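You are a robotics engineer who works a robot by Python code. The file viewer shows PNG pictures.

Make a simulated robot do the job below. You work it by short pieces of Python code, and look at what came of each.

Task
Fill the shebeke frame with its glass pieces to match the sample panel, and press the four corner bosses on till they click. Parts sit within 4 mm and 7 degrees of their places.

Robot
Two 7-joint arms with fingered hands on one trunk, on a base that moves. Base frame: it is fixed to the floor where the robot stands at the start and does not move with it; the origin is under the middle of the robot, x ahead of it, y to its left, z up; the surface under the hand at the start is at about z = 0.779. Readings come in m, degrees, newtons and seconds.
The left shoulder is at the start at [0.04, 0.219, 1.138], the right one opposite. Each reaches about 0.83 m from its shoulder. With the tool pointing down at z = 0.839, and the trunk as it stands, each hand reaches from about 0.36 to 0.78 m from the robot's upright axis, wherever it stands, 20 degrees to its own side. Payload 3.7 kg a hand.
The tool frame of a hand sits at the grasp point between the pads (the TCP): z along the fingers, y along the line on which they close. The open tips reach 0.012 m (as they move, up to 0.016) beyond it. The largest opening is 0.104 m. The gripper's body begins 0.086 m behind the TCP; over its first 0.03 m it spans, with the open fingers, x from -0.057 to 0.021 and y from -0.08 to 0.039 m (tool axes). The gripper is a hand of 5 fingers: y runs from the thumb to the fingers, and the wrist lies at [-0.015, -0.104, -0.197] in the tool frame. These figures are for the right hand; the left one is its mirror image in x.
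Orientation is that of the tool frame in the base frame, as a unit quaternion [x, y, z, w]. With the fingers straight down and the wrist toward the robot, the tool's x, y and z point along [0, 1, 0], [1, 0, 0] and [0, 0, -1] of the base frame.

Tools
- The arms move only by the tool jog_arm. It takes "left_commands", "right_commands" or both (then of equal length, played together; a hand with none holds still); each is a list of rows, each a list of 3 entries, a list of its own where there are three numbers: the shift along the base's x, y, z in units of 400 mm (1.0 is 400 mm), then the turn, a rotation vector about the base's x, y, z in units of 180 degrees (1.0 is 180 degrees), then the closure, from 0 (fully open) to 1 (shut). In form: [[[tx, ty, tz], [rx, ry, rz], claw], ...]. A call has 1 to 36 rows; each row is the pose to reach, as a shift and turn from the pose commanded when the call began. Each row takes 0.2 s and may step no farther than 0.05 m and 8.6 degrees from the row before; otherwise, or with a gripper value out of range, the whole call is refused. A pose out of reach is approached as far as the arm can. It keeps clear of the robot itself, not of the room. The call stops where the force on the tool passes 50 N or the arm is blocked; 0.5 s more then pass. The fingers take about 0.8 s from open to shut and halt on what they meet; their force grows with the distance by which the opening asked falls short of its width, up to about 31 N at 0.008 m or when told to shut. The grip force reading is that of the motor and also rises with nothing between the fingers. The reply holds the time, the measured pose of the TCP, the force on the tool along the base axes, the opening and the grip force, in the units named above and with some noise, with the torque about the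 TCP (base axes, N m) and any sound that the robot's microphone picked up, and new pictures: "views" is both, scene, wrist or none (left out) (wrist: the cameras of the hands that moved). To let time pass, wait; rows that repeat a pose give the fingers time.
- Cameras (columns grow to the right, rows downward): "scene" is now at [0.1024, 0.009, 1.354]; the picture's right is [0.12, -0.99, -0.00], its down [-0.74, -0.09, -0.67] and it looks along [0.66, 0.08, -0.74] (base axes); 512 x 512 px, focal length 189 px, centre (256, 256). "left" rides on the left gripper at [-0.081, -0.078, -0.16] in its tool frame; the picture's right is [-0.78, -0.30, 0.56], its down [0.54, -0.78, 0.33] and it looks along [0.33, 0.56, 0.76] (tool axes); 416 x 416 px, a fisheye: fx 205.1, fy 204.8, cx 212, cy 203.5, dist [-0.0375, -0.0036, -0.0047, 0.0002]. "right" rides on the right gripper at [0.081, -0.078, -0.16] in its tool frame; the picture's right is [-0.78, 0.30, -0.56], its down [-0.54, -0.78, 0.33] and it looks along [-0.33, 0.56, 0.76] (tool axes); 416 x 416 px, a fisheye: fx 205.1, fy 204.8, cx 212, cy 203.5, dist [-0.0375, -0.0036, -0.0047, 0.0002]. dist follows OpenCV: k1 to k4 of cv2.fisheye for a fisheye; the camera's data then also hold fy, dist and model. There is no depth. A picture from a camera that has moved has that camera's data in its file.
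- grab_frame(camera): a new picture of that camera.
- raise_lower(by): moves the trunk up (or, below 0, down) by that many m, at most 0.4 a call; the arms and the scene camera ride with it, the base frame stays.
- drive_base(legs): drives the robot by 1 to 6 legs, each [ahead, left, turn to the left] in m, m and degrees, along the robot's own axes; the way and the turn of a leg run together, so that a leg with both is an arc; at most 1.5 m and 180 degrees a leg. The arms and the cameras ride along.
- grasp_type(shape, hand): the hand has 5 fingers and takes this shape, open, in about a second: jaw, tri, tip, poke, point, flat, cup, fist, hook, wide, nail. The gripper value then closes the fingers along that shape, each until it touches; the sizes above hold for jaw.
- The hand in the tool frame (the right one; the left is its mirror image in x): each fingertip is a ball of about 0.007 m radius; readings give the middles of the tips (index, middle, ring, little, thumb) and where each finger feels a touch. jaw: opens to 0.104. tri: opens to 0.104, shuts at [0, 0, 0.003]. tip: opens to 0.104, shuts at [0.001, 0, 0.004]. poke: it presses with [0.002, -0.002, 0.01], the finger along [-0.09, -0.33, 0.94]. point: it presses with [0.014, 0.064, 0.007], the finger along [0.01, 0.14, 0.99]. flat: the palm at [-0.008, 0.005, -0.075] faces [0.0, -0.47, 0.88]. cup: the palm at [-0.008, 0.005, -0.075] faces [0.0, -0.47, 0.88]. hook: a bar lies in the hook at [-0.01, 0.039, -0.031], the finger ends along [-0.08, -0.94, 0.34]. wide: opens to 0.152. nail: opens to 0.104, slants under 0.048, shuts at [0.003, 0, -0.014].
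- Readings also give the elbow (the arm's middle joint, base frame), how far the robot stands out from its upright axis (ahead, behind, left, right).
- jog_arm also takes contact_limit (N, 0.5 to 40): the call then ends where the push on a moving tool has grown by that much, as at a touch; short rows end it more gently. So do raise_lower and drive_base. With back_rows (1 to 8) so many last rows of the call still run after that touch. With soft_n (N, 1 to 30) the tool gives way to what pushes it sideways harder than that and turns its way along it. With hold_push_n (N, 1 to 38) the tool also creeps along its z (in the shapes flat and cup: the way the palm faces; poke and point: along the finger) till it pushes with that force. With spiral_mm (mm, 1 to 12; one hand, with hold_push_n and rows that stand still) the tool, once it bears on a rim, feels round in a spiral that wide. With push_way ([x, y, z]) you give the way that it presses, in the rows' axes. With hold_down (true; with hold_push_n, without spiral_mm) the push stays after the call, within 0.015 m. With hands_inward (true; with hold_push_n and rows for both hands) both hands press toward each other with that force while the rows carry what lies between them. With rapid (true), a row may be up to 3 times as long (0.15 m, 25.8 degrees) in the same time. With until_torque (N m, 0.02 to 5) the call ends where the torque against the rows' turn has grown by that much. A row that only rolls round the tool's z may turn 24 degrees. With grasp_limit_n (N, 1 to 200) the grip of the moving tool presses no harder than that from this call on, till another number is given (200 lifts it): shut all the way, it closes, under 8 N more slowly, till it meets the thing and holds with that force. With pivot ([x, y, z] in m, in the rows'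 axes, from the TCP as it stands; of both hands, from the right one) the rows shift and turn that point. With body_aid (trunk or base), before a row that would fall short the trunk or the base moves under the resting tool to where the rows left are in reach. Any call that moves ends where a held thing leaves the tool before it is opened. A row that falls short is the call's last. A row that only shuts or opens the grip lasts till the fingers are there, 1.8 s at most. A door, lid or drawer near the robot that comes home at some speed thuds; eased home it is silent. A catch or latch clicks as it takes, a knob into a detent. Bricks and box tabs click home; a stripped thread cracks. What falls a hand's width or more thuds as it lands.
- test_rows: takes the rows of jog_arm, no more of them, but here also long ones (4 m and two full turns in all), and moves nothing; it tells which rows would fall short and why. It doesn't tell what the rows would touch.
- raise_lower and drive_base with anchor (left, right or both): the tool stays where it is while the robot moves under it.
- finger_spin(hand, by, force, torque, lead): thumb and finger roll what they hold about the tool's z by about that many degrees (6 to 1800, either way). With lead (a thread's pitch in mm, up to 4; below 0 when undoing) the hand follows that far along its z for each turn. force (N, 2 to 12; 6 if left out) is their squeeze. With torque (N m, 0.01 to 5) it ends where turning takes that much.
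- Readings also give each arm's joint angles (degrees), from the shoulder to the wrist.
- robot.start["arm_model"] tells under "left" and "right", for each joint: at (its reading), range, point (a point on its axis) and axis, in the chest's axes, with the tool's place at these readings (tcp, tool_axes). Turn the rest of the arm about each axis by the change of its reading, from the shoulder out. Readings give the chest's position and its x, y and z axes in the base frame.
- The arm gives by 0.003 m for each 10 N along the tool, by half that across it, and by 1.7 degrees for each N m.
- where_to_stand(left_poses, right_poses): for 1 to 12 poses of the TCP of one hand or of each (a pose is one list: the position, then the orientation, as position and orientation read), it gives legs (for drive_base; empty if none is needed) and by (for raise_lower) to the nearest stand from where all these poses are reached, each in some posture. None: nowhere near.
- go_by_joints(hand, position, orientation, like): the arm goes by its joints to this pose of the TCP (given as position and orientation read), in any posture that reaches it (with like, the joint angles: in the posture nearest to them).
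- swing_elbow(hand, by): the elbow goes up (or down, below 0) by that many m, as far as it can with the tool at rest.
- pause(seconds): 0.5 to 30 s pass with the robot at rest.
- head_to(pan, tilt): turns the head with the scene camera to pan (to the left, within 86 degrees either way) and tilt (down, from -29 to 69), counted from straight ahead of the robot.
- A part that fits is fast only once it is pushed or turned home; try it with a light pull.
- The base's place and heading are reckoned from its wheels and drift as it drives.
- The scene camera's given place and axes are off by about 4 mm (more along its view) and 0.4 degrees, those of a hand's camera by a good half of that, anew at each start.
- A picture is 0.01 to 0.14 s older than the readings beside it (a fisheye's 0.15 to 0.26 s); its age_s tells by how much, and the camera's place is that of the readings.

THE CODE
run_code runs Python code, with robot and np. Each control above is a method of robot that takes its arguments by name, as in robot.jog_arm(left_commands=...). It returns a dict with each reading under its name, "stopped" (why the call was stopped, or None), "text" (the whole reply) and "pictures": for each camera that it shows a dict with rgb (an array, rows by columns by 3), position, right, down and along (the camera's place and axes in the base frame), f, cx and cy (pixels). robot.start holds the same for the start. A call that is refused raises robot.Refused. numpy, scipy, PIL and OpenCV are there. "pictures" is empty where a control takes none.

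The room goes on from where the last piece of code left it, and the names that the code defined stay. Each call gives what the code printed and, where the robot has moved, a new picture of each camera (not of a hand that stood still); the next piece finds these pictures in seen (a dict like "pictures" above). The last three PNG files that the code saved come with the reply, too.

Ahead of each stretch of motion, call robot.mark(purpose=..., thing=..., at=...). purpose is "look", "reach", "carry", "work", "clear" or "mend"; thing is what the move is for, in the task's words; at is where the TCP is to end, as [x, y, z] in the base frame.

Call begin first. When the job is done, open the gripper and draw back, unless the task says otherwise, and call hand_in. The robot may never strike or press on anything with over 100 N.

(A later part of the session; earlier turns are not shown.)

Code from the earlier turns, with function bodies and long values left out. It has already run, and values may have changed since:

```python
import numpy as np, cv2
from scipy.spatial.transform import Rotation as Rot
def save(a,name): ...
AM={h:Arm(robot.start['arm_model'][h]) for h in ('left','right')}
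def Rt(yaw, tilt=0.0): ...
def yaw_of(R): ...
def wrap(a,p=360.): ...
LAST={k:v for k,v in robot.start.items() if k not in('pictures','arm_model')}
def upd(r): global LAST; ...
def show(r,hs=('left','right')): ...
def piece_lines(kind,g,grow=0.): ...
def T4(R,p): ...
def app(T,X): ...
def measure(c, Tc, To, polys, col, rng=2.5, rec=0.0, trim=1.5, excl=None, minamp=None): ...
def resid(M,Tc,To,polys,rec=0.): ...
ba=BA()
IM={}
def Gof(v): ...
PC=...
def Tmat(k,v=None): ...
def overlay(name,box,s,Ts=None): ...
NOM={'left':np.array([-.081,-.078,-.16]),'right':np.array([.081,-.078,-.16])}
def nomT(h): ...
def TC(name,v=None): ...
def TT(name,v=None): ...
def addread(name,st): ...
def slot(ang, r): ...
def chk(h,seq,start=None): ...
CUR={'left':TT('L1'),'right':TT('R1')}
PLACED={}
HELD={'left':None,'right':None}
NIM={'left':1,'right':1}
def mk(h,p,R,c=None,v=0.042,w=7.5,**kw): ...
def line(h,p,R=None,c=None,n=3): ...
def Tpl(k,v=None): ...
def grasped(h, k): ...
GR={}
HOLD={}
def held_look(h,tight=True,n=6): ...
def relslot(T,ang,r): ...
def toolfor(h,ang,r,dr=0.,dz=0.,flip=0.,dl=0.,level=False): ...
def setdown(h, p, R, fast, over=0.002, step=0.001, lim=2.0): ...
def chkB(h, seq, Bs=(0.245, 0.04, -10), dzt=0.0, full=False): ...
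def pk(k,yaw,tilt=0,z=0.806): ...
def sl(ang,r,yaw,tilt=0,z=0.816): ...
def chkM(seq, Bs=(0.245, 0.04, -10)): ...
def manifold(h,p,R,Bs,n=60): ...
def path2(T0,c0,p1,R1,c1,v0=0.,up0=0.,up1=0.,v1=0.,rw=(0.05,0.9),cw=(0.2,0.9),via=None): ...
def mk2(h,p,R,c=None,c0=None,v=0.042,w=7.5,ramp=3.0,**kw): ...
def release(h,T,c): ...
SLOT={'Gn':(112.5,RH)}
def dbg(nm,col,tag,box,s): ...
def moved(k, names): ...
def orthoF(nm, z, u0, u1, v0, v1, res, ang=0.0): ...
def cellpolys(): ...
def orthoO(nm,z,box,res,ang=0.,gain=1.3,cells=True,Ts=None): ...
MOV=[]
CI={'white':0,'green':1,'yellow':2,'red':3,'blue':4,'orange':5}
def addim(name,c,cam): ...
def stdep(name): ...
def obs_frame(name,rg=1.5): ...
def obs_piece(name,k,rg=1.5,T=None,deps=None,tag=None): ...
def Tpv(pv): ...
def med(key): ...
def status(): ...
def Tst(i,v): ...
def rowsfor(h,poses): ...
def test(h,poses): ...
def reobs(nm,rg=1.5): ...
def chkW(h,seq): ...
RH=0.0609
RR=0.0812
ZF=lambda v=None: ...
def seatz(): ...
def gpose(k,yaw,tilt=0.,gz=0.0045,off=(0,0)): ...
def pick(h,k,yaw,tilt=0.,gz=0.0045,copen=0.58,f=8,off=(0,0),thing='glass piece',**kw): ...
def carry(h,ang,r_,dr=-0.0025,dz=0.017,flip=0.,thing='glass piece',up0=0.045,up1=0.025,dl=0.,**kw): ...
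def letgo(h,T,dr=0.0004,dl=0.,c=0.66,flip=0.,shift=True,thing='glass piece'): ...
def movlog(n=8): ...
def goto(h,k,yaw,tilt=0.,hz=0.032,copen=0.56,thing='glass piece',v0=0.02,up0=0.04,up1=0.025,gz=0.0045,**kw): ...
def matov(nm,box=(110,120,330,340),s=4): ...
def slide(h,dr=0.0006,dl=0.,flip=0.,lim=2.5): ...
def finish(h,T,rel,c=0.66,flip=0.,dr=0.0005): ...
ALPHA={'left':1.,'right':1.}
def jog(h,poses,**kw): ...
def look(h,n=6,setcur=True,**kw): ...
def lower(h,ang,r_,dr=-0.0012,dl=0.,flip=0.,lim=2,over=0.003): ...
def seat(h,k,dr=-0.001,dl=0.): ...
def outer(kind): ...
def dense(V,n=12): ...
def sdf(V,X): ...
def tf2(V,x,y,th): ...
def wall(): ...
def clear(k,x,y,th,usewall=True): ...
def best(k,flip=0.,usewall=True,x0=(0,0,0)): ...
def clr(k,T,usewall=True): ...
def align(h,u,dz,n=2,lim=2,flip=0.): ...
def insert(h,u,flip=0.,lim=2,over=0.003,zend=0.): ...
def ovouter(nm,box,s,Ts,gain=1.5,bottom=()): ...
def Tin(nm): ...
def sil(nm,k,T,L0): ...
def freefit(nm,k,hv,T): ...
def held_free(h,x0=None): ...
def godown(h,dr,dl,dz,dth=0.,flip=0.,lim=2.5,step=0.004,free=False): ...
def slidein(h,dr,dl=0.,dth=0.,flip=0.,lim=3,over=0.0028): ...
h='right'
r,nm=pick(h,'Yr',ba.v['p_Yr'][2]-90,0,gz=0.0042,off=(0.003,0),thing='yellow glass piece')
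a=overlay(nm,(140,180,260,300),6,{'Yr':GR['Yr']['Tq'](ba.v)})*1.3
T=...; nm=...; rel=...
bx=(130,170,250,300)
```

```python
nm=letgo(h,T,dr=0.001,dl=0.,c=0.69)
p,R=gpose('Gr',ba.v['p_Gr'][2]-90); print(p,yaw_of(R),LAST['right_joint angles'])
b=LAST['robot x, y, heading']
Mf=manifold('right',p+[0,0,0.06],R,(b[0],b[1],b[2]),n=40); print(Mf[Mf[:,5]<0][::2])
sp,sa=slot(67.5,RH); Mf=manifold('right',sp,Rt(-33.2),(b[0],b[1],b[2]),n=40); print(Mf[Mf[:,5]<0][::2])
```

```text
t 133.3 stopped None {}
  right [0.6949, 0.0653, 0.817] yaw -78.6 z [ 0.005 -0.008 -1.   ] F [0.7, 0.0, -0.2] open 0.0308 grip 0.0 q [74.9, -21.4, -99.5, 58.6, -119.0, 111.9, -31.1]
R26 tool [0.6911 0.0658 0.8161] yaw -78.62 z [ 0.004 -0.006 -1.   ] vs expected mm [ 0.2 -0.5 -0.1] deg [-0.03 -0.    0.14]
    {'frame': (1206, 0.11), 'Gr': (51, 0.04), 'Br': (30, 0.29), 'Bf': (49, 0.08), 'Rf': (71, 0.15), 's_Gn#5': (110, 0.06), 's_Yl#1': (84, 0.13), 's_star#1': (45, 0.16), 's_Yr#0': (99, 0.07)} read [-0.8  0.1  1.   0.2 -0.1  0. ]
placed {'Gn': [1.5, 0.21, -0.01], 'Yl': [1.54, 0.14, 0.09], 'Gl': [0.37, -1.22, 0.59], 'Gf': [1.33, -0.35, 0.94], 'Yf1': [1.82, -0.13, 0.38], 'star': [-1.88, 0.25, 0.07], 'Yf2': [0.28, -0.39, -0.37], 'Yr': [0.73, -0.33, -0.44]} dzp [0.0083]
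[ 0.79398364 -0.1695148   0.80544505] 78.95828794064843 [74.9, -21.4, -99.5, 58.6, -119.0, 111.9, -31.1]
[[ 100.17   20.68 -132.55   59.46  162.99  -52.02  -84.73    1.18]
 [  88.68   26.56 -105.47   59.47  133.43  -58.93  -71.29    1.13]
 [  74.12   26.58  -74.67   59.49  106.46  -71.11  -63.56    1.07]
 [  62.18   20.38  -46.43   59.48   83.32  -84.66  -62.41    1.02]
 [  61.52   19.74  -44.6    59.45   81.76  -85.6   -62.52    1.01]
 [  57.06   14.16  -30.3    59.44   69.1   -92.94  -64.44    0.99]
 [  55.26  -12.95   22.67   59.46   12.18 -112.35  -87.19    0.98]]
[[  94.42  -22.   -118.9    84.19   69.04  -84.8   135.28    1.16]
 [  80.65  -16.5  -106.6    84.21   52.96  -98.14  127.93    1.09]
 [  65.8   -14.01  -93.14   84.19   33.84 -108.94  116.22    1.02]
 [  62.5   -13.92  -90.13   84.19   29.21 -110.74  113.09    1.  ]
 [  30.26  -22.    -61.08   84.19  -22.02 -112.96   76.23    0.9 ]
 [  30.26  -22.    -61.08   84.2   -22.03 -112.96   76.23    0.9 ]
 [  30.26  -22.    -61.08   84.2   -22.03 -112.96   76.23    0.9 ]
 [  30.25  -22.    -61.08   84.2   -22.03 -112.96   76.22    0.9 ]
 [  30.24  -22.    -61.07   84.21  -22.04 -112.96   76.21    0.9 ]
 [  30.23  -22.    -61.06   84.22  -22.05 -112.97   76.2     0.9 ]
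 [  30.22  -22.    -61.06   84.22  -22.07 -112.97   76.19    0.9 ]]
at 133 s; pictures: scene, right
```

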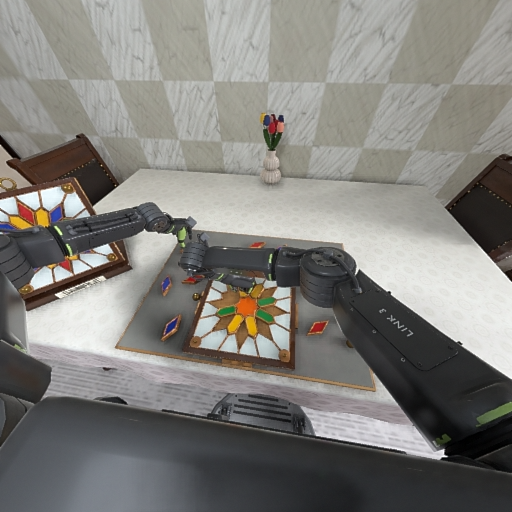

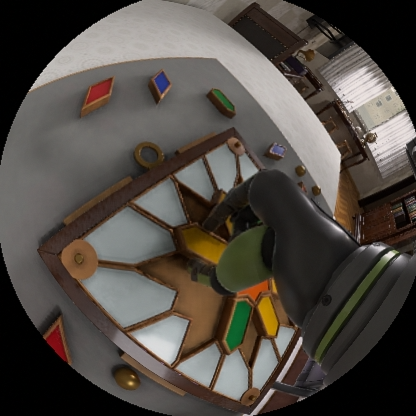

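```python
def chestT():
    return T4(np.array(LAST['chest axes']).T,np.array(LAST['chest position'])+[0.002,0,0.006])
A=AM['right']; Tc=chestT(); q0=np.array(LAST['right_joint angles'])
print(app(Tc,A.fk(q0)[0]),LAST['right_position'])
def ikw(p,R,q): return A.ik(app(np.linalg.inv(Tc),p),Tc[:3,:3].T@R,q,200)
for p_s,yw in [((0.70,0.03,0.90),-70),((0.72,-0.08,0.92),-60),((0.72,-0.14,0.92),-40)]:
    qs,e=ikw(np.array(p_s),Rt(yw),q0); qe,e2=ikw(p+[0,0,0.085],R,[88,26,-105,59,133,-59,-71]); print(p_s,qs.round(0),e.round(4),qe.round(0),e2.round(4))
    for t in np.linspace(0,1,9):
        x,Rr,P_,_=A.fk(qs+(qe-qs)*t,True); cam=app(Tc,x+Rr@NOM['right']); print('   ',app(Tc,x).round(2),'cam',cam.round(2),'wrist',app(Tc,P_[5]).round(2))
print(CUR['left'][:3,3],LAST['left_elbow'])
```

```text
[0.69415328 0.06659509 0.81737151] [0.6949, 0.0653, 0.817]
(0.7, 0.03, 0.9) [  90.  -12. -100.   77. -108.  112.  -34.] 0.0 [  91.   28. -105.   61.  133.  -60.  -70.] 0.0
    [0.7  0.03 0.9 ] cam [0.75 0.13 1.06] wrist [0.65 0.12 1.1 ]
    [0.64 0.1  0.88] cam [0.76 0.11 1.03] wrist [0.68 0.08 1.1 ]
    [0.63 0.17 0.93] cam [0.78 0.08 1.02] wrist [0.71 0.04 1.09]
    [0.72 0.2  1.02] cam [0.81 0.03 1.02] wrist [ 0.74 -0.01  1.09]
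    [0.85 0.15 1.07] cam [ 0.83 -0.04  1.01] wrist [ 0.76 -0.06  1.09]
    [0.95 0.02 1.05] cam [ 0.82 -0.11  0.99] wrist [ 0.78 -0.11  1.09]
    [ 0.97 -0.1   0.97] cam [ 0.78 -0.16  0.98] wrist [ 0.79 -0.16  1.09]
    [ 0.9  -0.17  0.9 ] cam [ 0.73 -0.2   1.  ] wrist [ 0.79 -0.22  1.09]
    [ 0.79 -0.17  0.89] cam [ 0.7  -0.23  1.05] wrist [ 0.79 -0.27  1.09]
(0.72, -0.08, 0.92) [  91.   10.  -97.   95. -116.  109.  -48.] 0.0001 [  91.   28. -105.   61.  133.  -60.  -70.] 0.0
    [ 0.72 -0.08  0.92] cam [0.75 0.03 1.08] wrist [0.65 0.   1.12]
    [0.66 0.   0.89] cam [0.76 0.02 1.06] wrist [ 0.68 -0.02  1.11]
    [0.64 0.09 0.95] cam [0.78 0.   1.05] wrist [ 0.71 -0.05  1.11]
    [0.72 0.13 1.04] cam [ 0.81 -0.04  1.05] wrist [ 0.73 -0.08  1.1 ]
    [0.84 0.08 1.09] cam [ 0.83 -0.1   1.03] wrist [ 0.75 -0.12  1.1 ]
    [ 0.94 -0.03  1.06] cam [ 0.82 -0.16  1.  ] wrist [ 0.76 -0.15  1.1 ]
    [ 0.96 -0.14  0.98] cam [ 0.77 -0.2   0.99] wrist [ 0.78 -0.19  1.09]
    [ 0.89 -0.19  0.9 ] cam [ 0.73 -0.21  1.  ] wrist [ 0.78 -0.23  1.09]
    [ 0.79 -0.17  0.89] cam [ 0.7  -0.23  1.05] wrist [ 0.79 -0.27  1.09]
(0.72, -0.14, 0.92) [  93.   26. -100.  108. -124.   96.  -67.] 0.0 [  91.   28. -105.   61.  133.  -60.  -70.] 0.0
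    [ 0.72 -0.14  0.92] cam [ 0.71 -0.03  1.08] wrist [ 0.63 -0.08  1.12]
    [ 0.66 -0.05  0.89] cam [ 0.73 -0.03  1.07] wrist [ 0.66 -0.1   1.11]
    [0.65 0.04 0.95] cam [ 0.76 -0.05  1.08] wrist [ 0.68 -0.12  1.11]
    [0.73 0.07 1.04] cam [ 0.8  -0.1   1.08] wrist [ 0.71 -0.14  1.1 ]
    [0.85 0.03 1.08] cam [ 0.82 -0.16  1.05] wrist [ 0.73 -0.16  1.1 ]
    [ 0.94 -0.08  1.05] cam [ 0.81 -0.21  1.01] wrist [ 0.75 -0.19  1.1 ]
    [ 0.95 -0.17  0.97] cam [ 0.76 -0.23  0.99] wrist [ 0.76 -0.21  1.09]
    [ 0.88 -0.2   0.9 ] cam [ 0.72 -0.23  1.  ] wrist [ 0.78 -0.24  1.09]
    [ 0.79 -0.17  0.89] cam [ 0.7  -0.23  1.05] wrist [ 0.79 -0.27  1.09]
[0.89561773 0.27938388 0.83748562] [0.5606, 0.4586, 1.1141]
at 133 s; pictures: none, as the robot has not moved
```

```python
p,R=gpose('Gr',ba.v['p_Gr'][2]-90,off=(0.003,0))
robot.mark(purpose='reach',thing='green glass piece',at=[float(x) for x in p])
ps=mk2(h,(0.72,-0.12,0.915),Rt(-50),0.56,v0=0.02,up0=0.05); print(test(h,ps)); r=jog(h,ps)
Tg=np.linalg.inv(Tst(1,ba.v))@T4(R,p+[0,0,0.075])
try:
    r=upd(robot.go_by_joints(hand='right',position=[float(x) for x in Tg[:3,3]],orientation=[float(x) for x in Rot.from_matrix(Tg[:3,:3]).as_quat()],like=[88,26,-105,60,133,-59,-71])); show(r)
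    CUR[h]=T4(R,p+[0,0,0.075]); ALPHA[h]=0.6; nm=look(h); status()
except robot.Refused as e: print('refused',e)
```

```text
every row is in reach
t 135.4 stopped None {}
  right [0.7231, -0.1217, 0.9166] yaw -50.1 z [-0.004  0.005 -1.   ] F [0.4, 1.4, -0.7] open 0.0449 grip 0.1 q [96.1, 18.1, -104.1, 102.3, -117.2, 97.8, -55.1]
t 141.4 stopped None {}
  left [0.8993, 0.2789, 0.8393] yaw -6.5 z [ 0.003 -0.003 -1.   ] F [-0.1, -0.5, -0.5] open 0.0458 grip 0.1 q [82.7, 56.3, -100.4, 83.1, 61.1, -43.2, 45.6]
  right [0.7952, -0.1704, 0.8814] yaw 78.8 z [ 0.004  0.002 -1.   ] F [0.6, 0.1, -0.3] open 0.045 grip 0.1 q [87.0, 28.8, -99.1, 62.0, 127.1, -60.9, -67.7]
   Gl shifted by [ 1.08 -0.47 -0.51] n 60
R27 tool [ 0.7921 -0.1693  0.881 ] yaw 78.71 z [ 0.005 -0.001 -1.   ] vs expected mm [ 1.1 -0.3  0.6] deg [-0.06 -0.31 -0.24]
    {'frame': (1011, 0.16), 'Gr': (88, 0.23), 'Br': (101, 0.12), 'Rr': (81, 0.15), 'Rf': (26, 0.16), 's_Gl#2': (60, 0.06)} read [ 0.2  0.3  0.3  0.8 -0.7  0.3]
placed {'Gn': [1.49, 0.21, -0.01], 'Yl': [1.53, 0.14, 0.09], 'Gl': [1.12, -0.23, 0.04], 'Gf': [1.32, -0.35, 0.94], 'Yf1': [1.81, -0.13, 0.39], 'star': [-1.9, 0.25, 0.03], 'Yf2': [0.27, -0.39, -0.37], 'Yr': [0.72, -0.34, -0.43]} dzp [0.0083]
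at 141 s; pictures: scene, right
```

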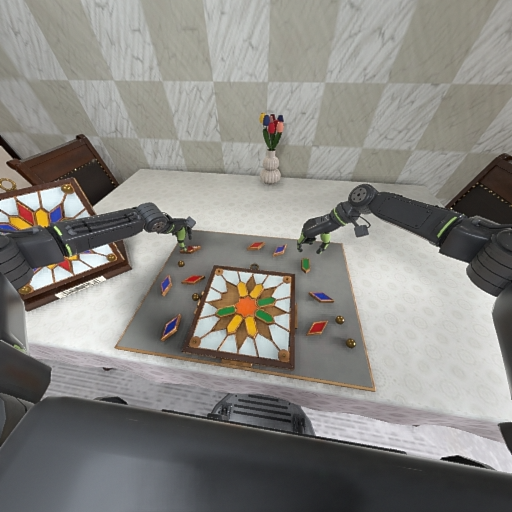

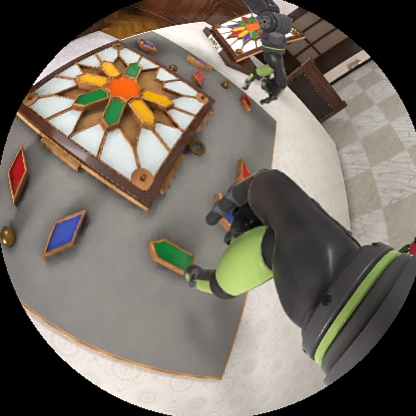

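```python
r,nm=pick(h,'Gr',ba.v['p_Gr'][2]-90,0,gz=0.0042,off=(0.003,0),thing='green glass piece'); a=overlay(nm,(140,180,260,300),6,{'Gr':GR['Gr']['Tq'](ba.v)})*1.3; save(a,'a.png')
SLOT['Gr']=(67.5,RH)
if 0.022<r[h+'_opening']<0.031 and r[h+'_gripper_force']>5:
    nm,T=carry(h,*SLOT['Gr'],dr=0.003,dz=0.020,thing='green glass piece'); status()
    if nm: save(ovouter(nm,(90,120,300,330),5,Tin(nm),1.2),'b.png')
```

```text
t 144.5 stopped None {}
  right [0.7944, -0.1706, 0.8047] yaw 79.1 z [-0.004 -0.002 -1.   ] F [0.2, -0.4, 0.0] open 0.0262 grip 8.0 q [77.9, 25.1, -96.9, 54.1, 125.2, -58.7, -74.5]
  touch [[0.0009, 0.0125, 0.0044], None, None, None, [-0.0001, -0.0178, 0.003]]
R28 tool [ 0.7927 -0.1694  0.8041] yaw 78.97 z [-0.004 -0.002 -1.   ] vs expected mm [ 1.6 -0.4 -1.6] deg [-0.13  0.22  0.01]
    {'frame': (908, 0.14), 'Br': (146, 0.07), 'Rf': (53, 0.24), 's_Gl#2': (61, 0.11), 's_Gf#0': (70, 0.12), 's_Yf1#1': (68, 0.11), 's_star#1': (45, 0.35), 's_Yr#0': (64, 0.1), 'q_Gr#0': (98, 0.12)} read [-1.1  0.6  0.6  0.2 -0.3  0.8]
  moved by pinch [-0.34 -0.76  0.36] in tool mm [-1.2 -1.8 -2.4] sd [0.34 0.31 0.34]
t 149.4 stopped None {}
  right [0.6666, 0.107, 0.8352] yaw -33.0 z [ 0.004  0.002 -1.   ] F [0.3, -0.3, -0.1] open 0.0232 grip 7.9 q [74.6, -14.2, -98.3, 85.6, 44.2, -105.3, 122.2]
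   star shifted by [0.24 0.99 2.09] n 36
R29 tool [0.6627 0.1066 0.8347] yaw -33.17 z [ 0.003  0.002 -1.   ] vs expected mm [-1.7 -0.   0.7] deg [ 0.   -0.22  0.38]
    {'frame': (1260, 0.1), 'Rfl': (43, 0.21), 'Rl': (109, 0.11), 'Rf': (43, 0.12), 's_Gn#5': (92, 0.07), 's_Yl#1': (103, 0.07), 's_star#2': (36, 0.1), 's_Yf2#0': (82, 0.15), 's_Yr#0': (40, 0.17), 'h_Gr#29': (97, 0.08)} read [-1.4 -0.1  0.7 -0.1  0.1  0.8]
  slip mm [-0.66 -0.23  0.07] deg [-0.61  0.25 -0.11] sd [0.86 1.25 0.76] piece z axis [-0.011  0.012  1.   ]
REL (out,left,up,deg) [ 1.36  1.19 20.84  0.26]
placed {'Gn': [1.48, 0.21, -0.02], 'Yl': [1.54, 0.13, 0.1], 'Gl': [1.14, -0.19, -0.06], 'Gf': [1.32, -0.34, 0.9], 'Yf1': [1.5, -0.12, 0.43], 'star': [-1.03, 1.06, 2.35], 'Yf2': [0.53, -0.23, -0.7], 'Yr': [0.83, -0.34, -0.34]} dzp [0.0083]
at 149 s; pictures: scene, right, a.png, b.png
```

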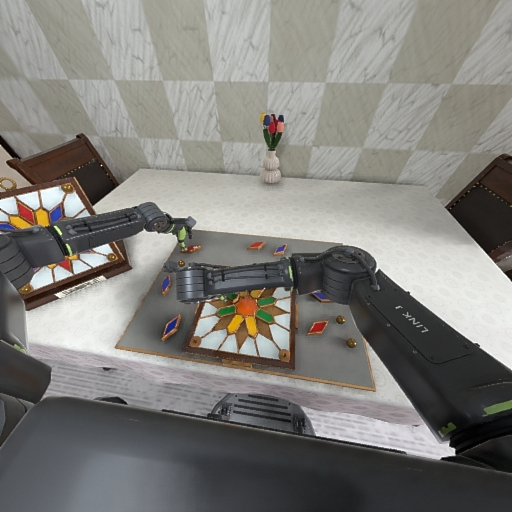

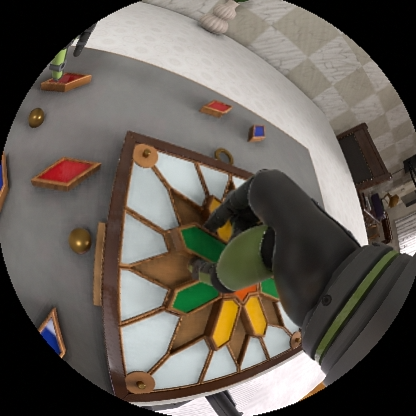

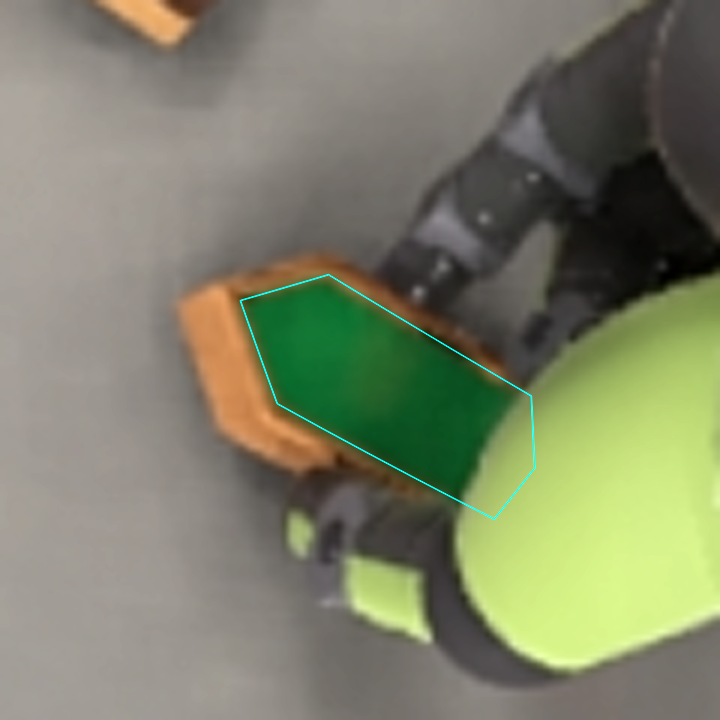

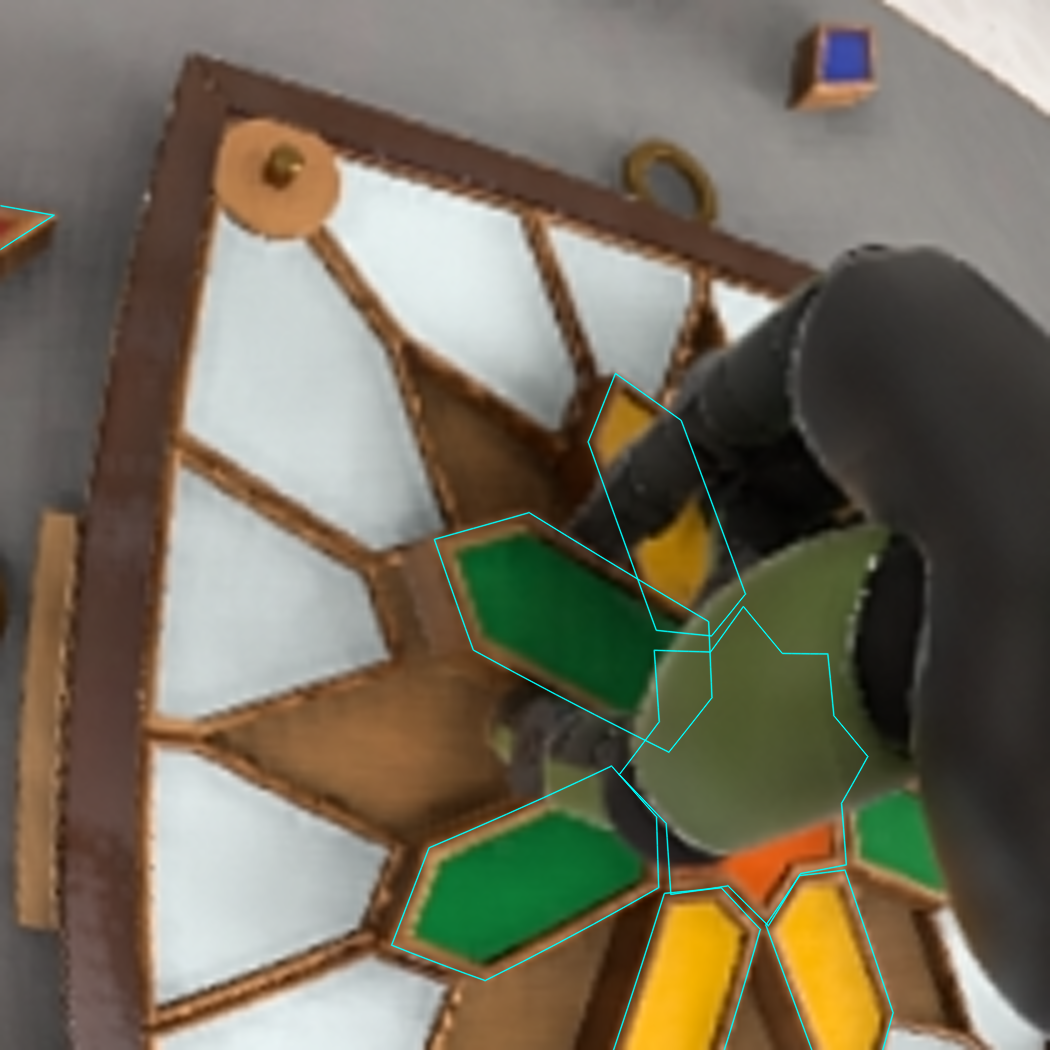

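```python
STARV=PLACED.pop('star')
nm,T,rel=godown(h,0.0038,0.,0.0088)
if rel[2]<11 and abs(rel[1])<2:
    nm,T,rel=slidein(h,0.0002,dl=0.); status()
bx=(130,170,270,330); save(ovouter(nm,bx,6,Tin(nm),1.4),'b.png')
```

```text
t 150.5 stopped None {}
  right [0.6668, 0.1075, 0.8223] yaw -33.5 z [ 0.002  0.001 -1.   ] F [-0.9, -0.7, 0.4] open 0.0232 grip 7.8 q [70.9, -14.3, -96.9, 83.9, 40.1, -106.1, 120.2]
R30 tool [0.6643 0.1075 0.8242] yaw -33.66 z [ 0.002  0.001 -1.   ] vs expected mm [-0.7 -0.5  1.5] deg [-0.09 -0.   -0.23]
    {'frame': (1231, 0.09), 'Rfl': (45, 0.18), 'Bf': (31, 0.32), 'Rl': (116, 0.11), 'Rf': (43, 0.19), 's_Gn#5': (91, 0.07), 's_Yl#1': (106, 0.08), 's_Yf2#0': (82, 0.1), 'h_Gr#30': (96, 0.07)} read [-0.3  0.8 -1.6 -0.2 -0.1  0.7]
  slip mm [-0.64 -0.23  0.06] deg [-0.39  0.25 -0.01] sd [0.85 1.24 0.76] piece z axis [-0.006  0.011  1.   ]
REL [ 2.96  0.32 10.37 -0.13] {'Gn': 3.16, 'Yr': 3.63, 'wall': -1.7}
t 153.3 stopped stopped in row 11 (right hand): the force on the tool changed by as much as {}
  right [0.6659, 0.1062, 0.8139] yaw -33.5 z [ 0.002  0.001 -1.   ] F [0.7, 0.0, 0.1] open 0.024 grip 7.9 q [70.0, -13.9, -97.6, 83.9, 39.3, -105.6, 120.6]
R31 tool [0.663  0.1056 0.8137] yaw -33.65 z [ 0.003  0.001 -1.   ] vs expected mm [-0.1  0.6  2.2] deg [-0.   -0.08 -0.12]
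    {'frame': (1298, 0.1), 'Rfl': (41, 0.13), 'Bf': (30, 0.09), 'Rl': (118, 0.09), 'Rf': (43, 0.13), 's_Gn#5': (90, 0.07), 's_Yl#1': (110, 0.08), 's_Yf2#0': (84, 0.08), 'h_Gr#31': (95, 0.08)} read [-1.   0.7  0.4 -0.5  0.3  0.6]
  slip mm [-1.   -0.56  0.09] deg [ 0.2  -0.16  0.34] sd [0.85 1.23 0.77] piece z axis [-0.002 -0.001  1.   ]
REL [ 0.24  0.07 -0.06  0.26] {'Gn': 2.11, 'Yr': 1.88, 'wall': 0.56}
placed {'Gn': [1.48, 0.2, -0.03], 'Yl': [1.55, 0.11, 0.08], 'Gl': [1.13, -0.19, -0.07], 'Gf': [1.32, -0.34, 0.91], 'Yf1': [1.49, -0.12, 0.43], 'Yf2': [0.89, -0.14, -0.57], 'Yr': [0.85, -0.35, -0.34]} dzp [0.0083]
at 153 s; pictures: scene, right, b.png
```

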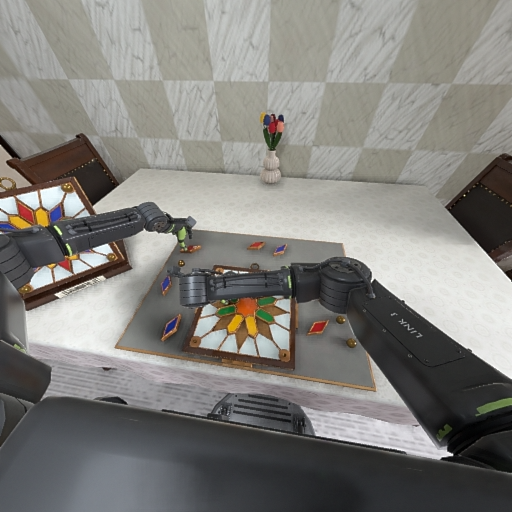

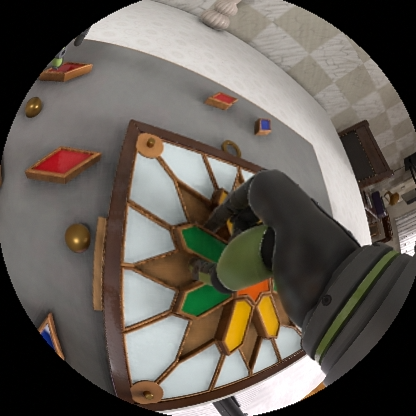

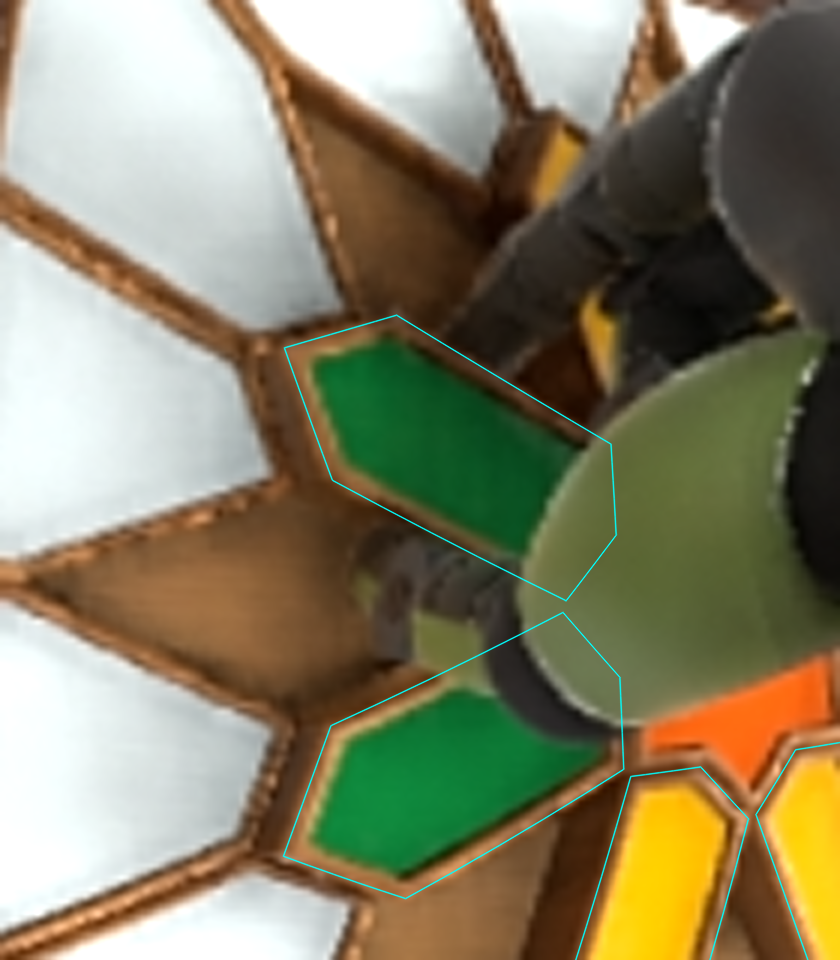

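```python
nm=letgo(h,T,dr=0.0011,dl=0.,c=0.69)
def ryaw(k,chi,near=0.): return near+wrap(ba.v['p_'+k][2]+90+chi*22.5-near,180.)
PLAN={'Bf':('right',-1,-45),'Rf':('right',-1,0),'Br':('right',1,-135),'Rr':('right',-1,-90),'Rfl':('left',-1,90),'Bl':('left',1,45),'Bn':('left',-1,135),'Rl':('left',-1,180)}
for k,(hh,chi,ang) in PLAN.items():
    y1=ryaw(k,chi); y2=wrap(slot(ang,RR)[1]+90+chi*22.5,180.); SLOT[k]=(ang,RR)
    print(k,hh,round(y1,1),round(y2,1),chkW(hh,[(CUR[hh][:3,3]+[0,0,.05],CUR[hh][:3,:3]),pk(k,y1,z=.85),pk(k,y1),sl(ang,RR,y2,z=.86),sl(ang,RR,y2,z=.825)])[:200])
```

```text
t 154.8 stopped None {}
  right [0.6658, 0.1062, 0.8139] yaw -33.5 z [ 0.002  0.001 -1.   ] F [0.4, 0.4, 0.0] open 0.0326 grip 0.0 q [70.0, -13.9, -97.6, 83.9, 39.3, -105.6, 120.6]
R32 tool [0.6627 0.1057 0.8138] yaw -33.64 z [ 0.003  0.001 -1.   ] vs expected mm [-0.5 -0.8 -0.1] deg [-0.01 -0.02  0.27]
    {'frame': (1297, 0.09), 'Rfl': (41, 0.12), 'Bf': (30, 0.18), 'Rl': (122, 0.08), 'Rf': (43, 0.1), 's_Gn#5': (84, 0.1), 's_Yl#1': (110, 0.05), 's_Yf2#0': (84, 0.06), 's_Gr#0': (97, 0.08)} read [-1.   0.5  0.3 -0.4  0.2  0.6]
placed {'Gn': [1.47, 0.2, -0.03], 'Yl': [1.55, 0.11, 0.07], 'Gl': [1.13, -0.19, -0.07], 'Gf': [1.33, -0.33, 0.91], 'Yf1': [1.5, -0.12, 0.43], 'Yf2': [0.92, -0.12, -0.54], 'Yr': [0.85, -0.35, -0.34], 'Gr': [0.17, 0.41, 0.13]} dzp [0.0083]
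Bf right 19.2 11.8 every row is in reach
Rf right -0.2 56.8 every row is in reach
Br right -2.8 -33.2 every row is in reach
Rr right 4.3 -33.2 right hand would fall short: row 2 (row 2: joint 4 at its end (1 is at the shoulder); short by 0.012 m and 2.0 degrees; another posture of the arm reaches the last pose; with body_aid the robot looks 
Rfl left -6.3 -33.2 left hand would fall short: row 4, 5 (row 4: the arm would meet the other arm; short by 0.045 m and 4.0 degrees; the last pose is in reach with the trunk moved by -0.25 m; with body_aid the robot look
Bl left -66.3 -33.2 left hand would fall short: row 4, 5 (row 4: the arm would meet the other arm; short by 0.02 m and 3.0 degrees; the last pose is in reach with the trunk moved by -0.1 m; with body_aid the robot looks 
Bn left 42.0 11.8 left hand would fall short: row 2, 3, 4, 5 (row 2: joint 4 at its end (1 is at the shoulder); short by 0.055 m and 8.0 degrees; the last pose is in reach with the trunk moved by 0.05 m; with body_aid 
Rl left -6.9 56.8 left hand would fall short: row 4, 5 (row 4: the arm would meet the other arm; short by 0.221 m and 53.0 degrees; the last pose is in reach with the trunk moved by -0.25 m; with body_aid the robot loo
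at 155 s; pictures: scene, right
```

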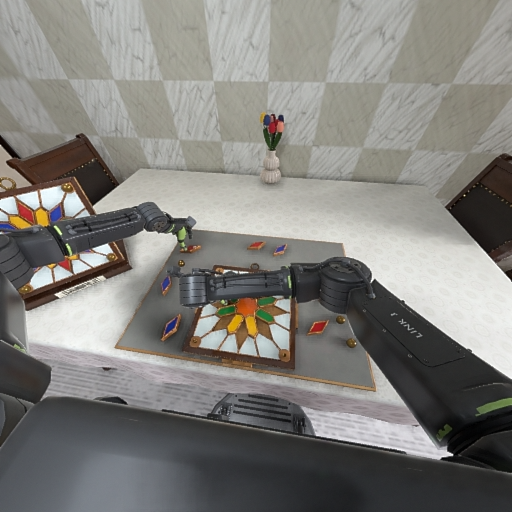

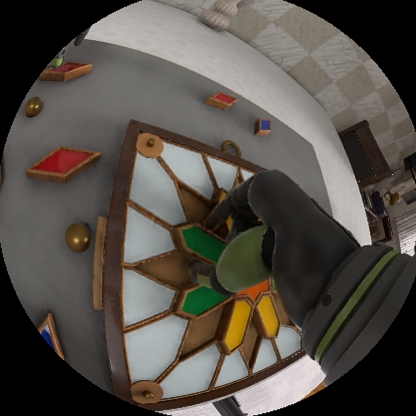

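```python
nm=goto('right','Bf',ryaw('Bf',-1),0,hz=0.022,copen=0.54,gz=0.0033,thing='blue glass piece')
h='left'; ALPHA[h]=0.6; nm=look(h)
r,nm=pick(h,'Rfl',ryaw('Rfl',-1),0,gz=0.0031,copen=0.55,f=10,thing='red glass piece'); print(r['left_fingertips'])
bx=(170,180,290,300); save(np.hstack([ovouter(nm,bx,6,Tin(nm),1.3),dbg(nm,'red',GR['Rfl']['qv'],bx,6)]),'a.png')
```

```text
t 157.6 stopped None {}
  right [0.8777, -0.0834, 0.8295] yaw 19.1 z [ 0.    -0.003 -1.   ] F [0.1, -0.5, 0.0] open 0.0456 grip 0.2 q [77.9, 14.1, -92.1, 61.9, 65.3, -45.8, 27.6]
R33 tool [ 0.8742 -0.0834  0.8307] yaw 19.18 z [-0.002 -0.001 -1.   ] vs expected mm [0.4 0.1 2.1] deg [-0.08  0.12 -0.  ]
    {'frame': (390, 0.09), 'Rf': (102, 0.07), 'Bf': (106, 0.1)} read [-0.4 -0.8 -1.1  0.5  0.5 -0.5]
   Bf [  0.8727  -0.0837 -48.3128] piece in tool mm [ 0.1 -1.1 22.8]
L34 tool [0.8958 0.2803 0.8374] yaw -6.51 z [ 0.002 -0.004 -1.   ] vs expected mm [ 0.2  0.9 -0.1] deg [-0.15 -0.1  -0.06]
    {'Rfl': (108, 0.14), 'Bl': (68, 0.07), 'Rf': (43, 0.08)} read [ 0.5 -0.4  1.7 -0.1 -0.3  0.2]
t 160.9 stopped None {}
  left [0.8996, 0.2778, 0.8085] yaw -6.5 z [ 0.003 -0.003 -1.   ] F [-0.9, -0.1, 0.4] open 0.0252 grip 9.6 q [79.3, 54.9, -100.4, 81.2, 58.3, -40.5, 47.7]
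  touch [[0.0003, 0.0139, 0.0037], None, None, None, [0.0004, -0.0168, 0.0034]]
L35 tool [0.896  0.2791 0.8086] yaw -6.47 z [ 0.    -0.003 -1.   ] vs expected mm [0.2 0.2 1.7] deg [-0.2  -0.02 -0.13]
    {'q_Rfl#0': (102, 0.12)} read [ 0.6 -0.6  0.   0.5 -0.3 -0. ]
  moved by pinch [ 1.63  0.16 -0.26] in tool mm [0.1 0.4 2.1] sd [0.85 0.85 0.41]
[[0.0008, 0.0181, 0.0041], [0.008, -0.0034, -0.0578], [0.0249, -0.0056, -0.064], [0.0362, -0.0058, -0.07], [-0.0002, -0.0217, 0.0034]]
at 161 s; pictures: scene, right, left, a.png
```

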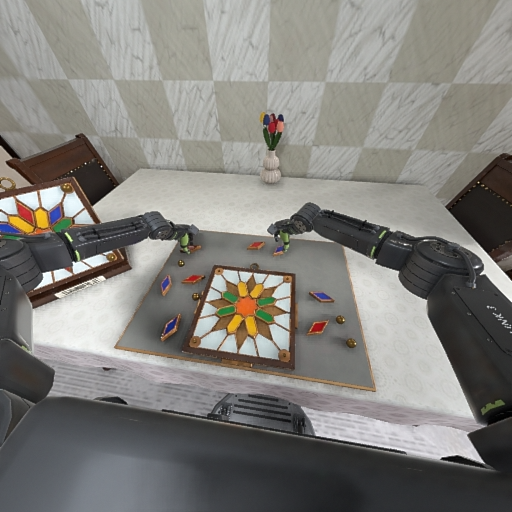

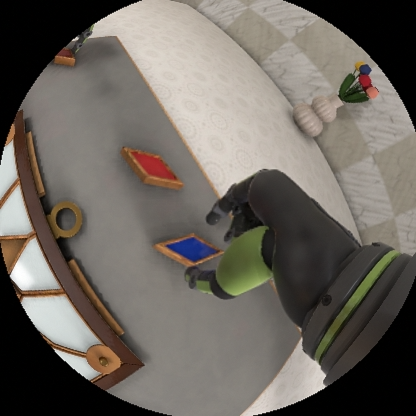

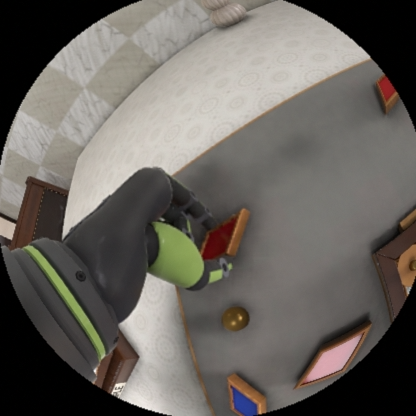

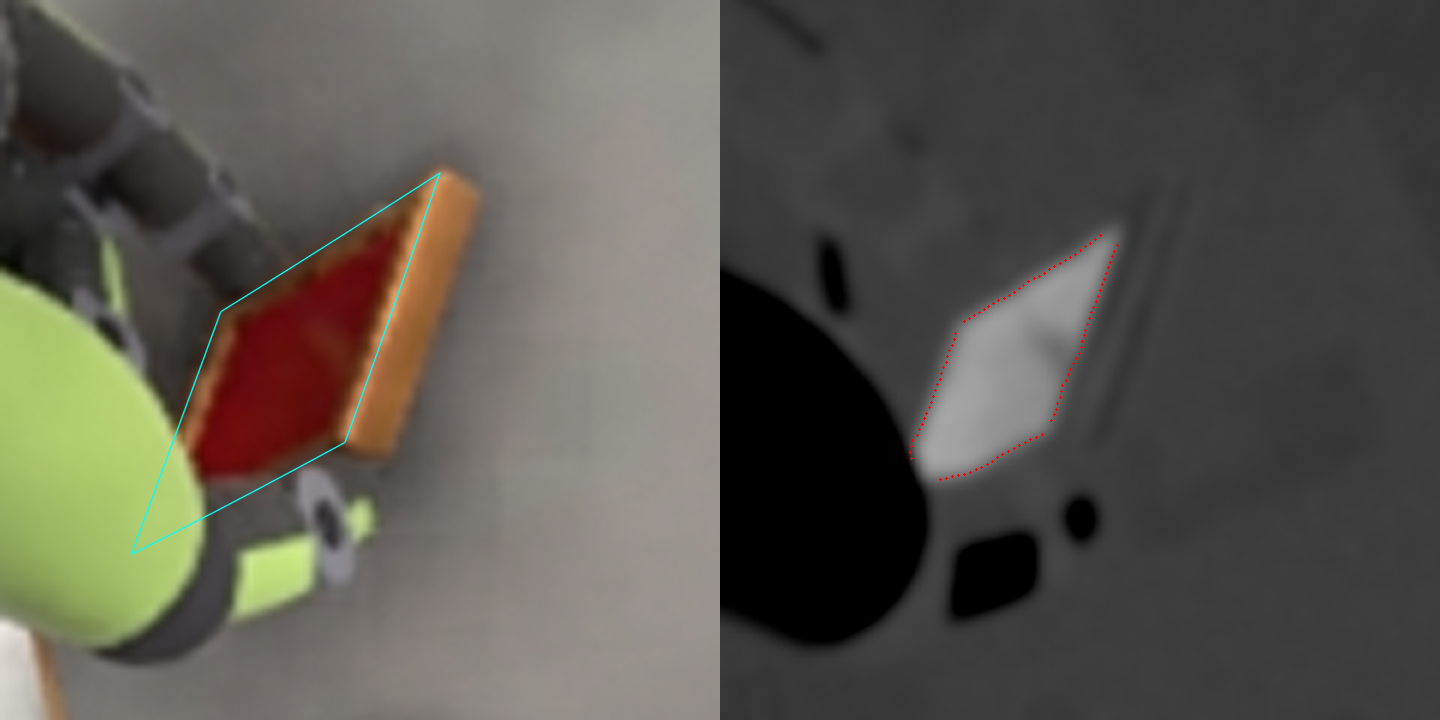

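```python
def thumbmask(name,M):
    c=IM[name]
    if not c.get('pinch') or len(M)==0: return M
    u,v=M[:,7],M[:,8]; m=(v>256)&(v<285)&((u<225)&(u>180) if c['cam']=='left' else (u>199)&(u<245)); return M[~m]
def obs_piece(name,k,rg=1.5,T=None,deps=None,tag=None):
    kind,col,_=PC[k]; T=T or (lambda v:Tmat(k,v)); deps=deps or ['p_'+k,'ztop']; tag=tag or k
    M=thumbmask(name,measure(IM[name],TC(name),T(ba.v),[piece_lines(kind,Gof(ba.v))],col,rg,rec=ba.v['rec'][0],trim=1.2))
    if len(M)<12 or len(set(M[:,1]))<3: ba.blocks.pop((name,tag),None); return len(M)
    ba.blocks[(name,tag)]=dict(M=M,sig=0.6,T=T,k=k,deps=list(dict.fromkeys(['c_'+name,'b_'+name,'he_'+IM[name]['cam'],'g'+kind,'rec']+deps+stdep(name))),f=lambda v:resid(M,TC(name,v),T(v),[piece_lines(kind,Gof(v))],v['rec'][0])-v['b_'+name][CI[col]])
    return len(M)
def addrel(b):
    a=b[0]+str(int(b[1:])-1); ms=[m for m in MOV if m['im']==a and 'rows' in m]
    if a not in IM or len(ms)!=1 or IM[a].get('st',0)!=IM[b].get('st',0): return
    m=ms[0]; cmd=np.array(m['rows'][-1][0])*0.4; rd=IM[b]['Tr'][:3,3]-IM[a]['Tr'][:3,3]
    if np.linalg.norm(rd)>0.06: return
    d=rd if m['stopped'] else (rd+cmd)/2
    ba.blocks[(b,'rel')]=dict(f=lambda v:(TT(b,v)[:3,3]-TT(a,v)[:3,3]-d)/0.0006,sig=1.,rob=0,deps=['c_'+a,'c_'+b])
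    ba.blocks[(b,'read')]['sig']=2.; ba.prior['c_'+b][1][:3]=0.002
_addread=addread
def addread(name,st):
    _addread(name,st); IM[name]['pinch']=st[IM[name]['cam']+'_opening']<0.037; addrel(name)
IM[nm]['pinch']=True; addrel(nm); reobs(nm); ba.solve(it=2,cov=True); reobs(nm); ba.solve(it=2,cov=True)
Th=np.linalg.inv(TT(nm))@GR['Rfl']['Tq'](ba.v); HOLD[h]=Th; print(TT(nm)[:3,3],Th[:3,3]*1e3,(ba.v[GR['Rfl']['qv']]-ba.v['p_Rfl'])*[1e3,1e3,1],ba.v['b_'+nm],med((nm,GR['Rfl']['qv'])))
CUR[h][:3,3]=TT(nm)[:3,3]
def flipof(h,k):
    Tp=CUR[h]@HOLD[h]; th=np.degrees(np.arctan2(Tp[1,0],Tp[0,0])); sa=slot(*SLOT[k])[1]; yw=yaw_of(CUR[h][:3,:3]); tgt=wrap(sa+90+PLAN[k][1]*22.5,180.)
    return 0. if abs(wrap(yw+wrap(sa-th)-tgt))<20 else 180.
FL={'Rfl':flipof(h,'Rfl')}; print(FL)
nm,T=carry(h,*SLOT['Rfl'],dr=0.005,dz=0.020,flip=FL['Rfl'],thing='red glass piece'); status()
if nm: save(ovouter(nm,(130,130,340,340),5,Tin(nm),1.2),'b.png')
```

```text
[0.89595328 0.27908697 0.80721575] [-0.58424815 -0.2629372   0.77023239] [ 0.887099   -0.42592619 -0.23052719] [ 0.         0.         0.        -0.1302761  0.         0.       ] 0.09311534147970596
{'Rfl': 180.0}
t 163.8 stopped None {}
  left [0.646, 0.136, 0.84] yaw -32.9 z [ 0.001  0.003 -1.   ] F [-0.6, 0.0, -0.3] open 0.0252 grip 10.1 q [77.2, 63.3, -103.5, 136.8, 32.5, -58.8, 67.1]
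L36 tool [0.6428 0.137  0.8408] yaw -32.86 z [ 0.     0.002 -1.   ] vs expected mm [-1.1 -1.2  3.7] deg [ 0.25 -0.07  0.23]
    {'frame': (1461, 0.09), 'Br': (40, 0.13), 'Bn': (83, 0.08), 'Bl': (32, 0.17), 'Rr': (53, 0.19), 's_Gn#5': (127, 0.07), 's_Yl#1': (135, 0.08), 's_Gl#2': (89, 0.08), 's_Gf#0': (105, 0.24), 's_Yf1#1': (81, 0.1), 's_Yf2#0': (126, 0.16), 's_Yr#0': (88, 0.09), 's_Gr#0': (57, 0.16), 'h_Rfl#36': (94, 0.11)} read [ 0.2 -0.4 -0.5 -0.2 -0.2  0. ]
  slip mm [0.29 0.08 0.09] deg [ 0.49 -0.41  0.02] sd [0.97 1.12 0.98] piece z axis [-0.009  0.004  1.   ]
REL (out,left,up,deg) [   3.31    0.85   24.04 -179.77]
placed {'Gn': [1.45, 0.2, -0.02], 'Yl': [1.55, 0.12, 0.05], 'Gl': [1.25, -0.17, -0.04], 'Gf': [1.35, -0.3, 0.85], 'Yf1': [1.43, -0.08, 0.25], 'Yf2': [1.09, -0.09, -0.39], 'Yr': [0.75, -0.33, -0.46], 'Gr': [0.19, 0.35, 0.22]} dzp [0.0083]
at 164 s; pictures: scene, left, b.png
```

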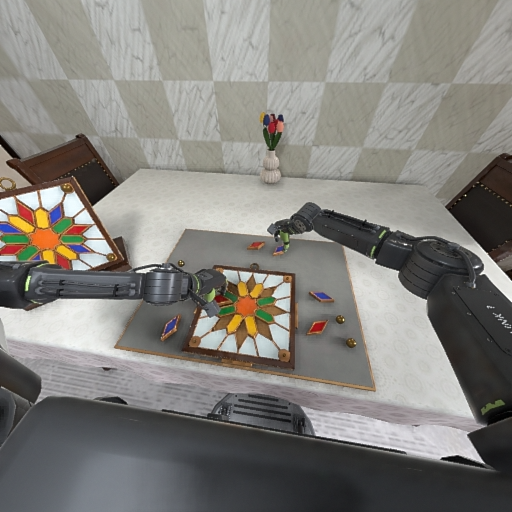

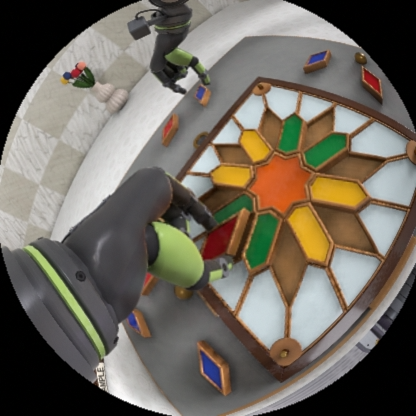

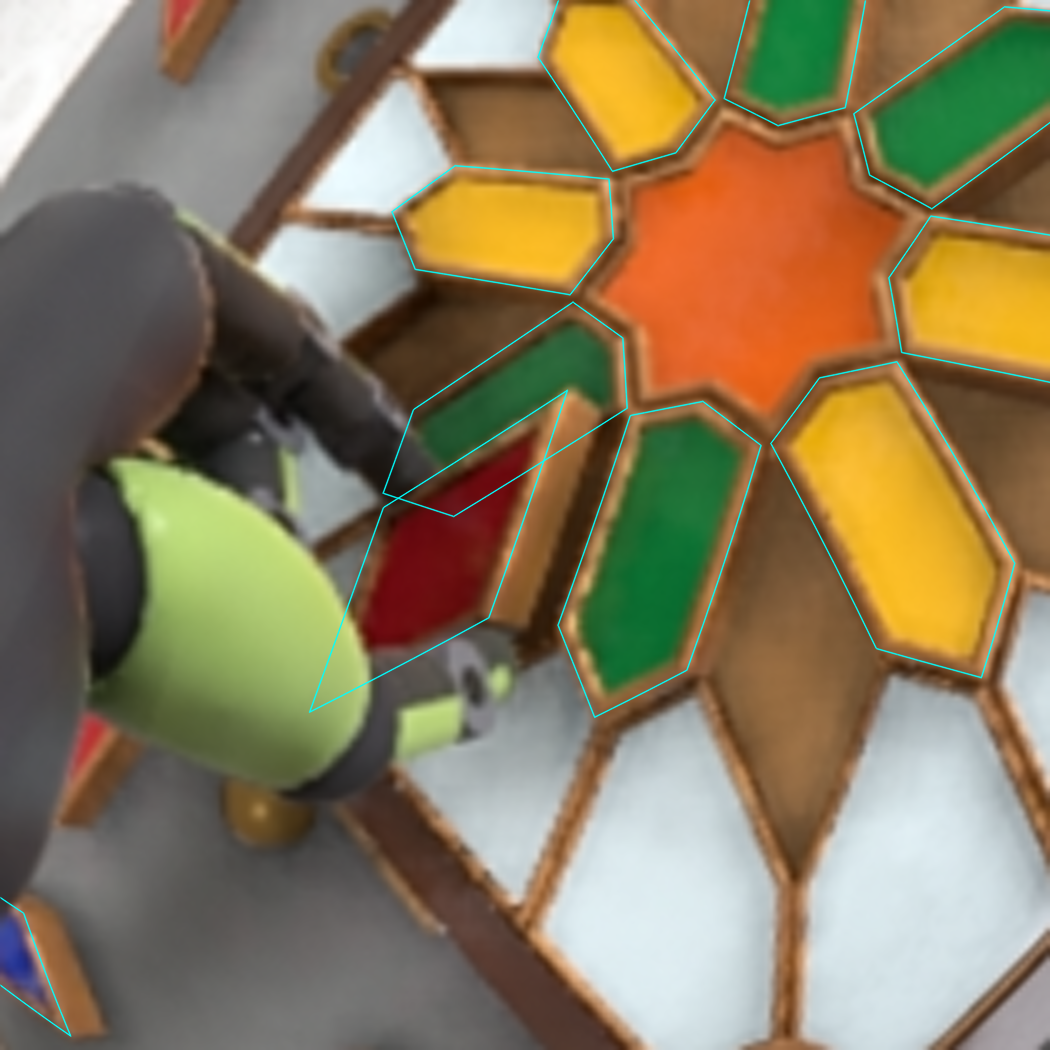

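```python
GAPH=0.00025
def rrel(T,k): rel=relslot(T,*SLOT[k]); rel[3]=round(wrap(rel[3],180.),2); return rel
def engage(h,dr=0.005,dl=0.,dth=0.):
    k=HELD[h]; g=HOLD[h][2,3]; p,R=toolfor(h,*SLOT[k],dr=dr,dl=dl,flip=FL[k]+dth); ztc=ZF()+0.0103   # tool height at which the tip meets the neighbours' tops
    z=CUR[h][2,3]-0.001; ps=[]
    while z>ztc-0.0035: ps.append((np.r_[p[:2],z],R,1.0)); z-=0.003 if z>ztc+0.0055 else 0.001
    r=jog(h,ps,contact_limit=1.5); nm,T=held_look(h); rel=rrel(T,k); print('REL',rel,clr(k,T),'tool over tops %.1f'%((CUR[h][2,3]-ZF())*1e3),r.get(h+'_touch')); return nm,T,rel
nm,T,rel=engage(h)
bx=(170,170,290,300); save(ovouter(nm,bx,7,Tin(nm),1.3),'b.png')
```

```text
t 165.9 stopped stopped in row 8 (left hand): the force on the tool changed by as much as w {}
  left [0.647, 0.1376, 0.8293] yaw -32.9 z [ 0.004  0.002 -1.   ] F [-0.5, 0.8, 1.7] open 0.0252 grip 10.4 q [75.6, 63.0, -103.9, 135.7, 30.6, -57.8, 67.5]
L37 tool [0.644  0.1381 0.8289] yaw -32.83 z [ 0.001  0.002 -1.   ] vs expected mm [ 0.1 -0.4  2.7] deg [ 0.11 -0.08  0.26]
    {'frame': (1485, 0.09), 'Br': (39, 0.14), 'Bn': (84, 0.09), 'Bl': (27, 0.14), 'Rf': (36, 0.2), 's_Gn#5': (136, 0.12), 's_Yl#1': (144, 0.08), 's_Gl#2': (90, 0.08), 's_Gf#0': (110, 0.27), 's_Yf1#1': (83, 0.08), 's_Yf2#0': (131, 0.12), 's_Yr#0': (92, 0.1), 's_Gr#0': (76, 0.2), 'h_Rfl#37': (95, 0.14)} read [-0.1  0.1  0.7  0.4 -0.4 -0.1]
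  slip mm [0.11 0.09 0.  ] deg [-0.93 -0.44  0.05] sd [0.98 1.09 0.97] piece z axis [ 0.014 -0.     1.   ]
REL [ 4.8  -0.17 12.08  0.31] {'Gn': 2.65, 'Gr': 1.78, 'wall': -3.05} tool over tops 12.6 [[-0.0008, 0.0164, 0.0049], None, None, None, [0.0002, -0.017, 0.0033]]
at 166 s; pictures: scene, left, b.png
```

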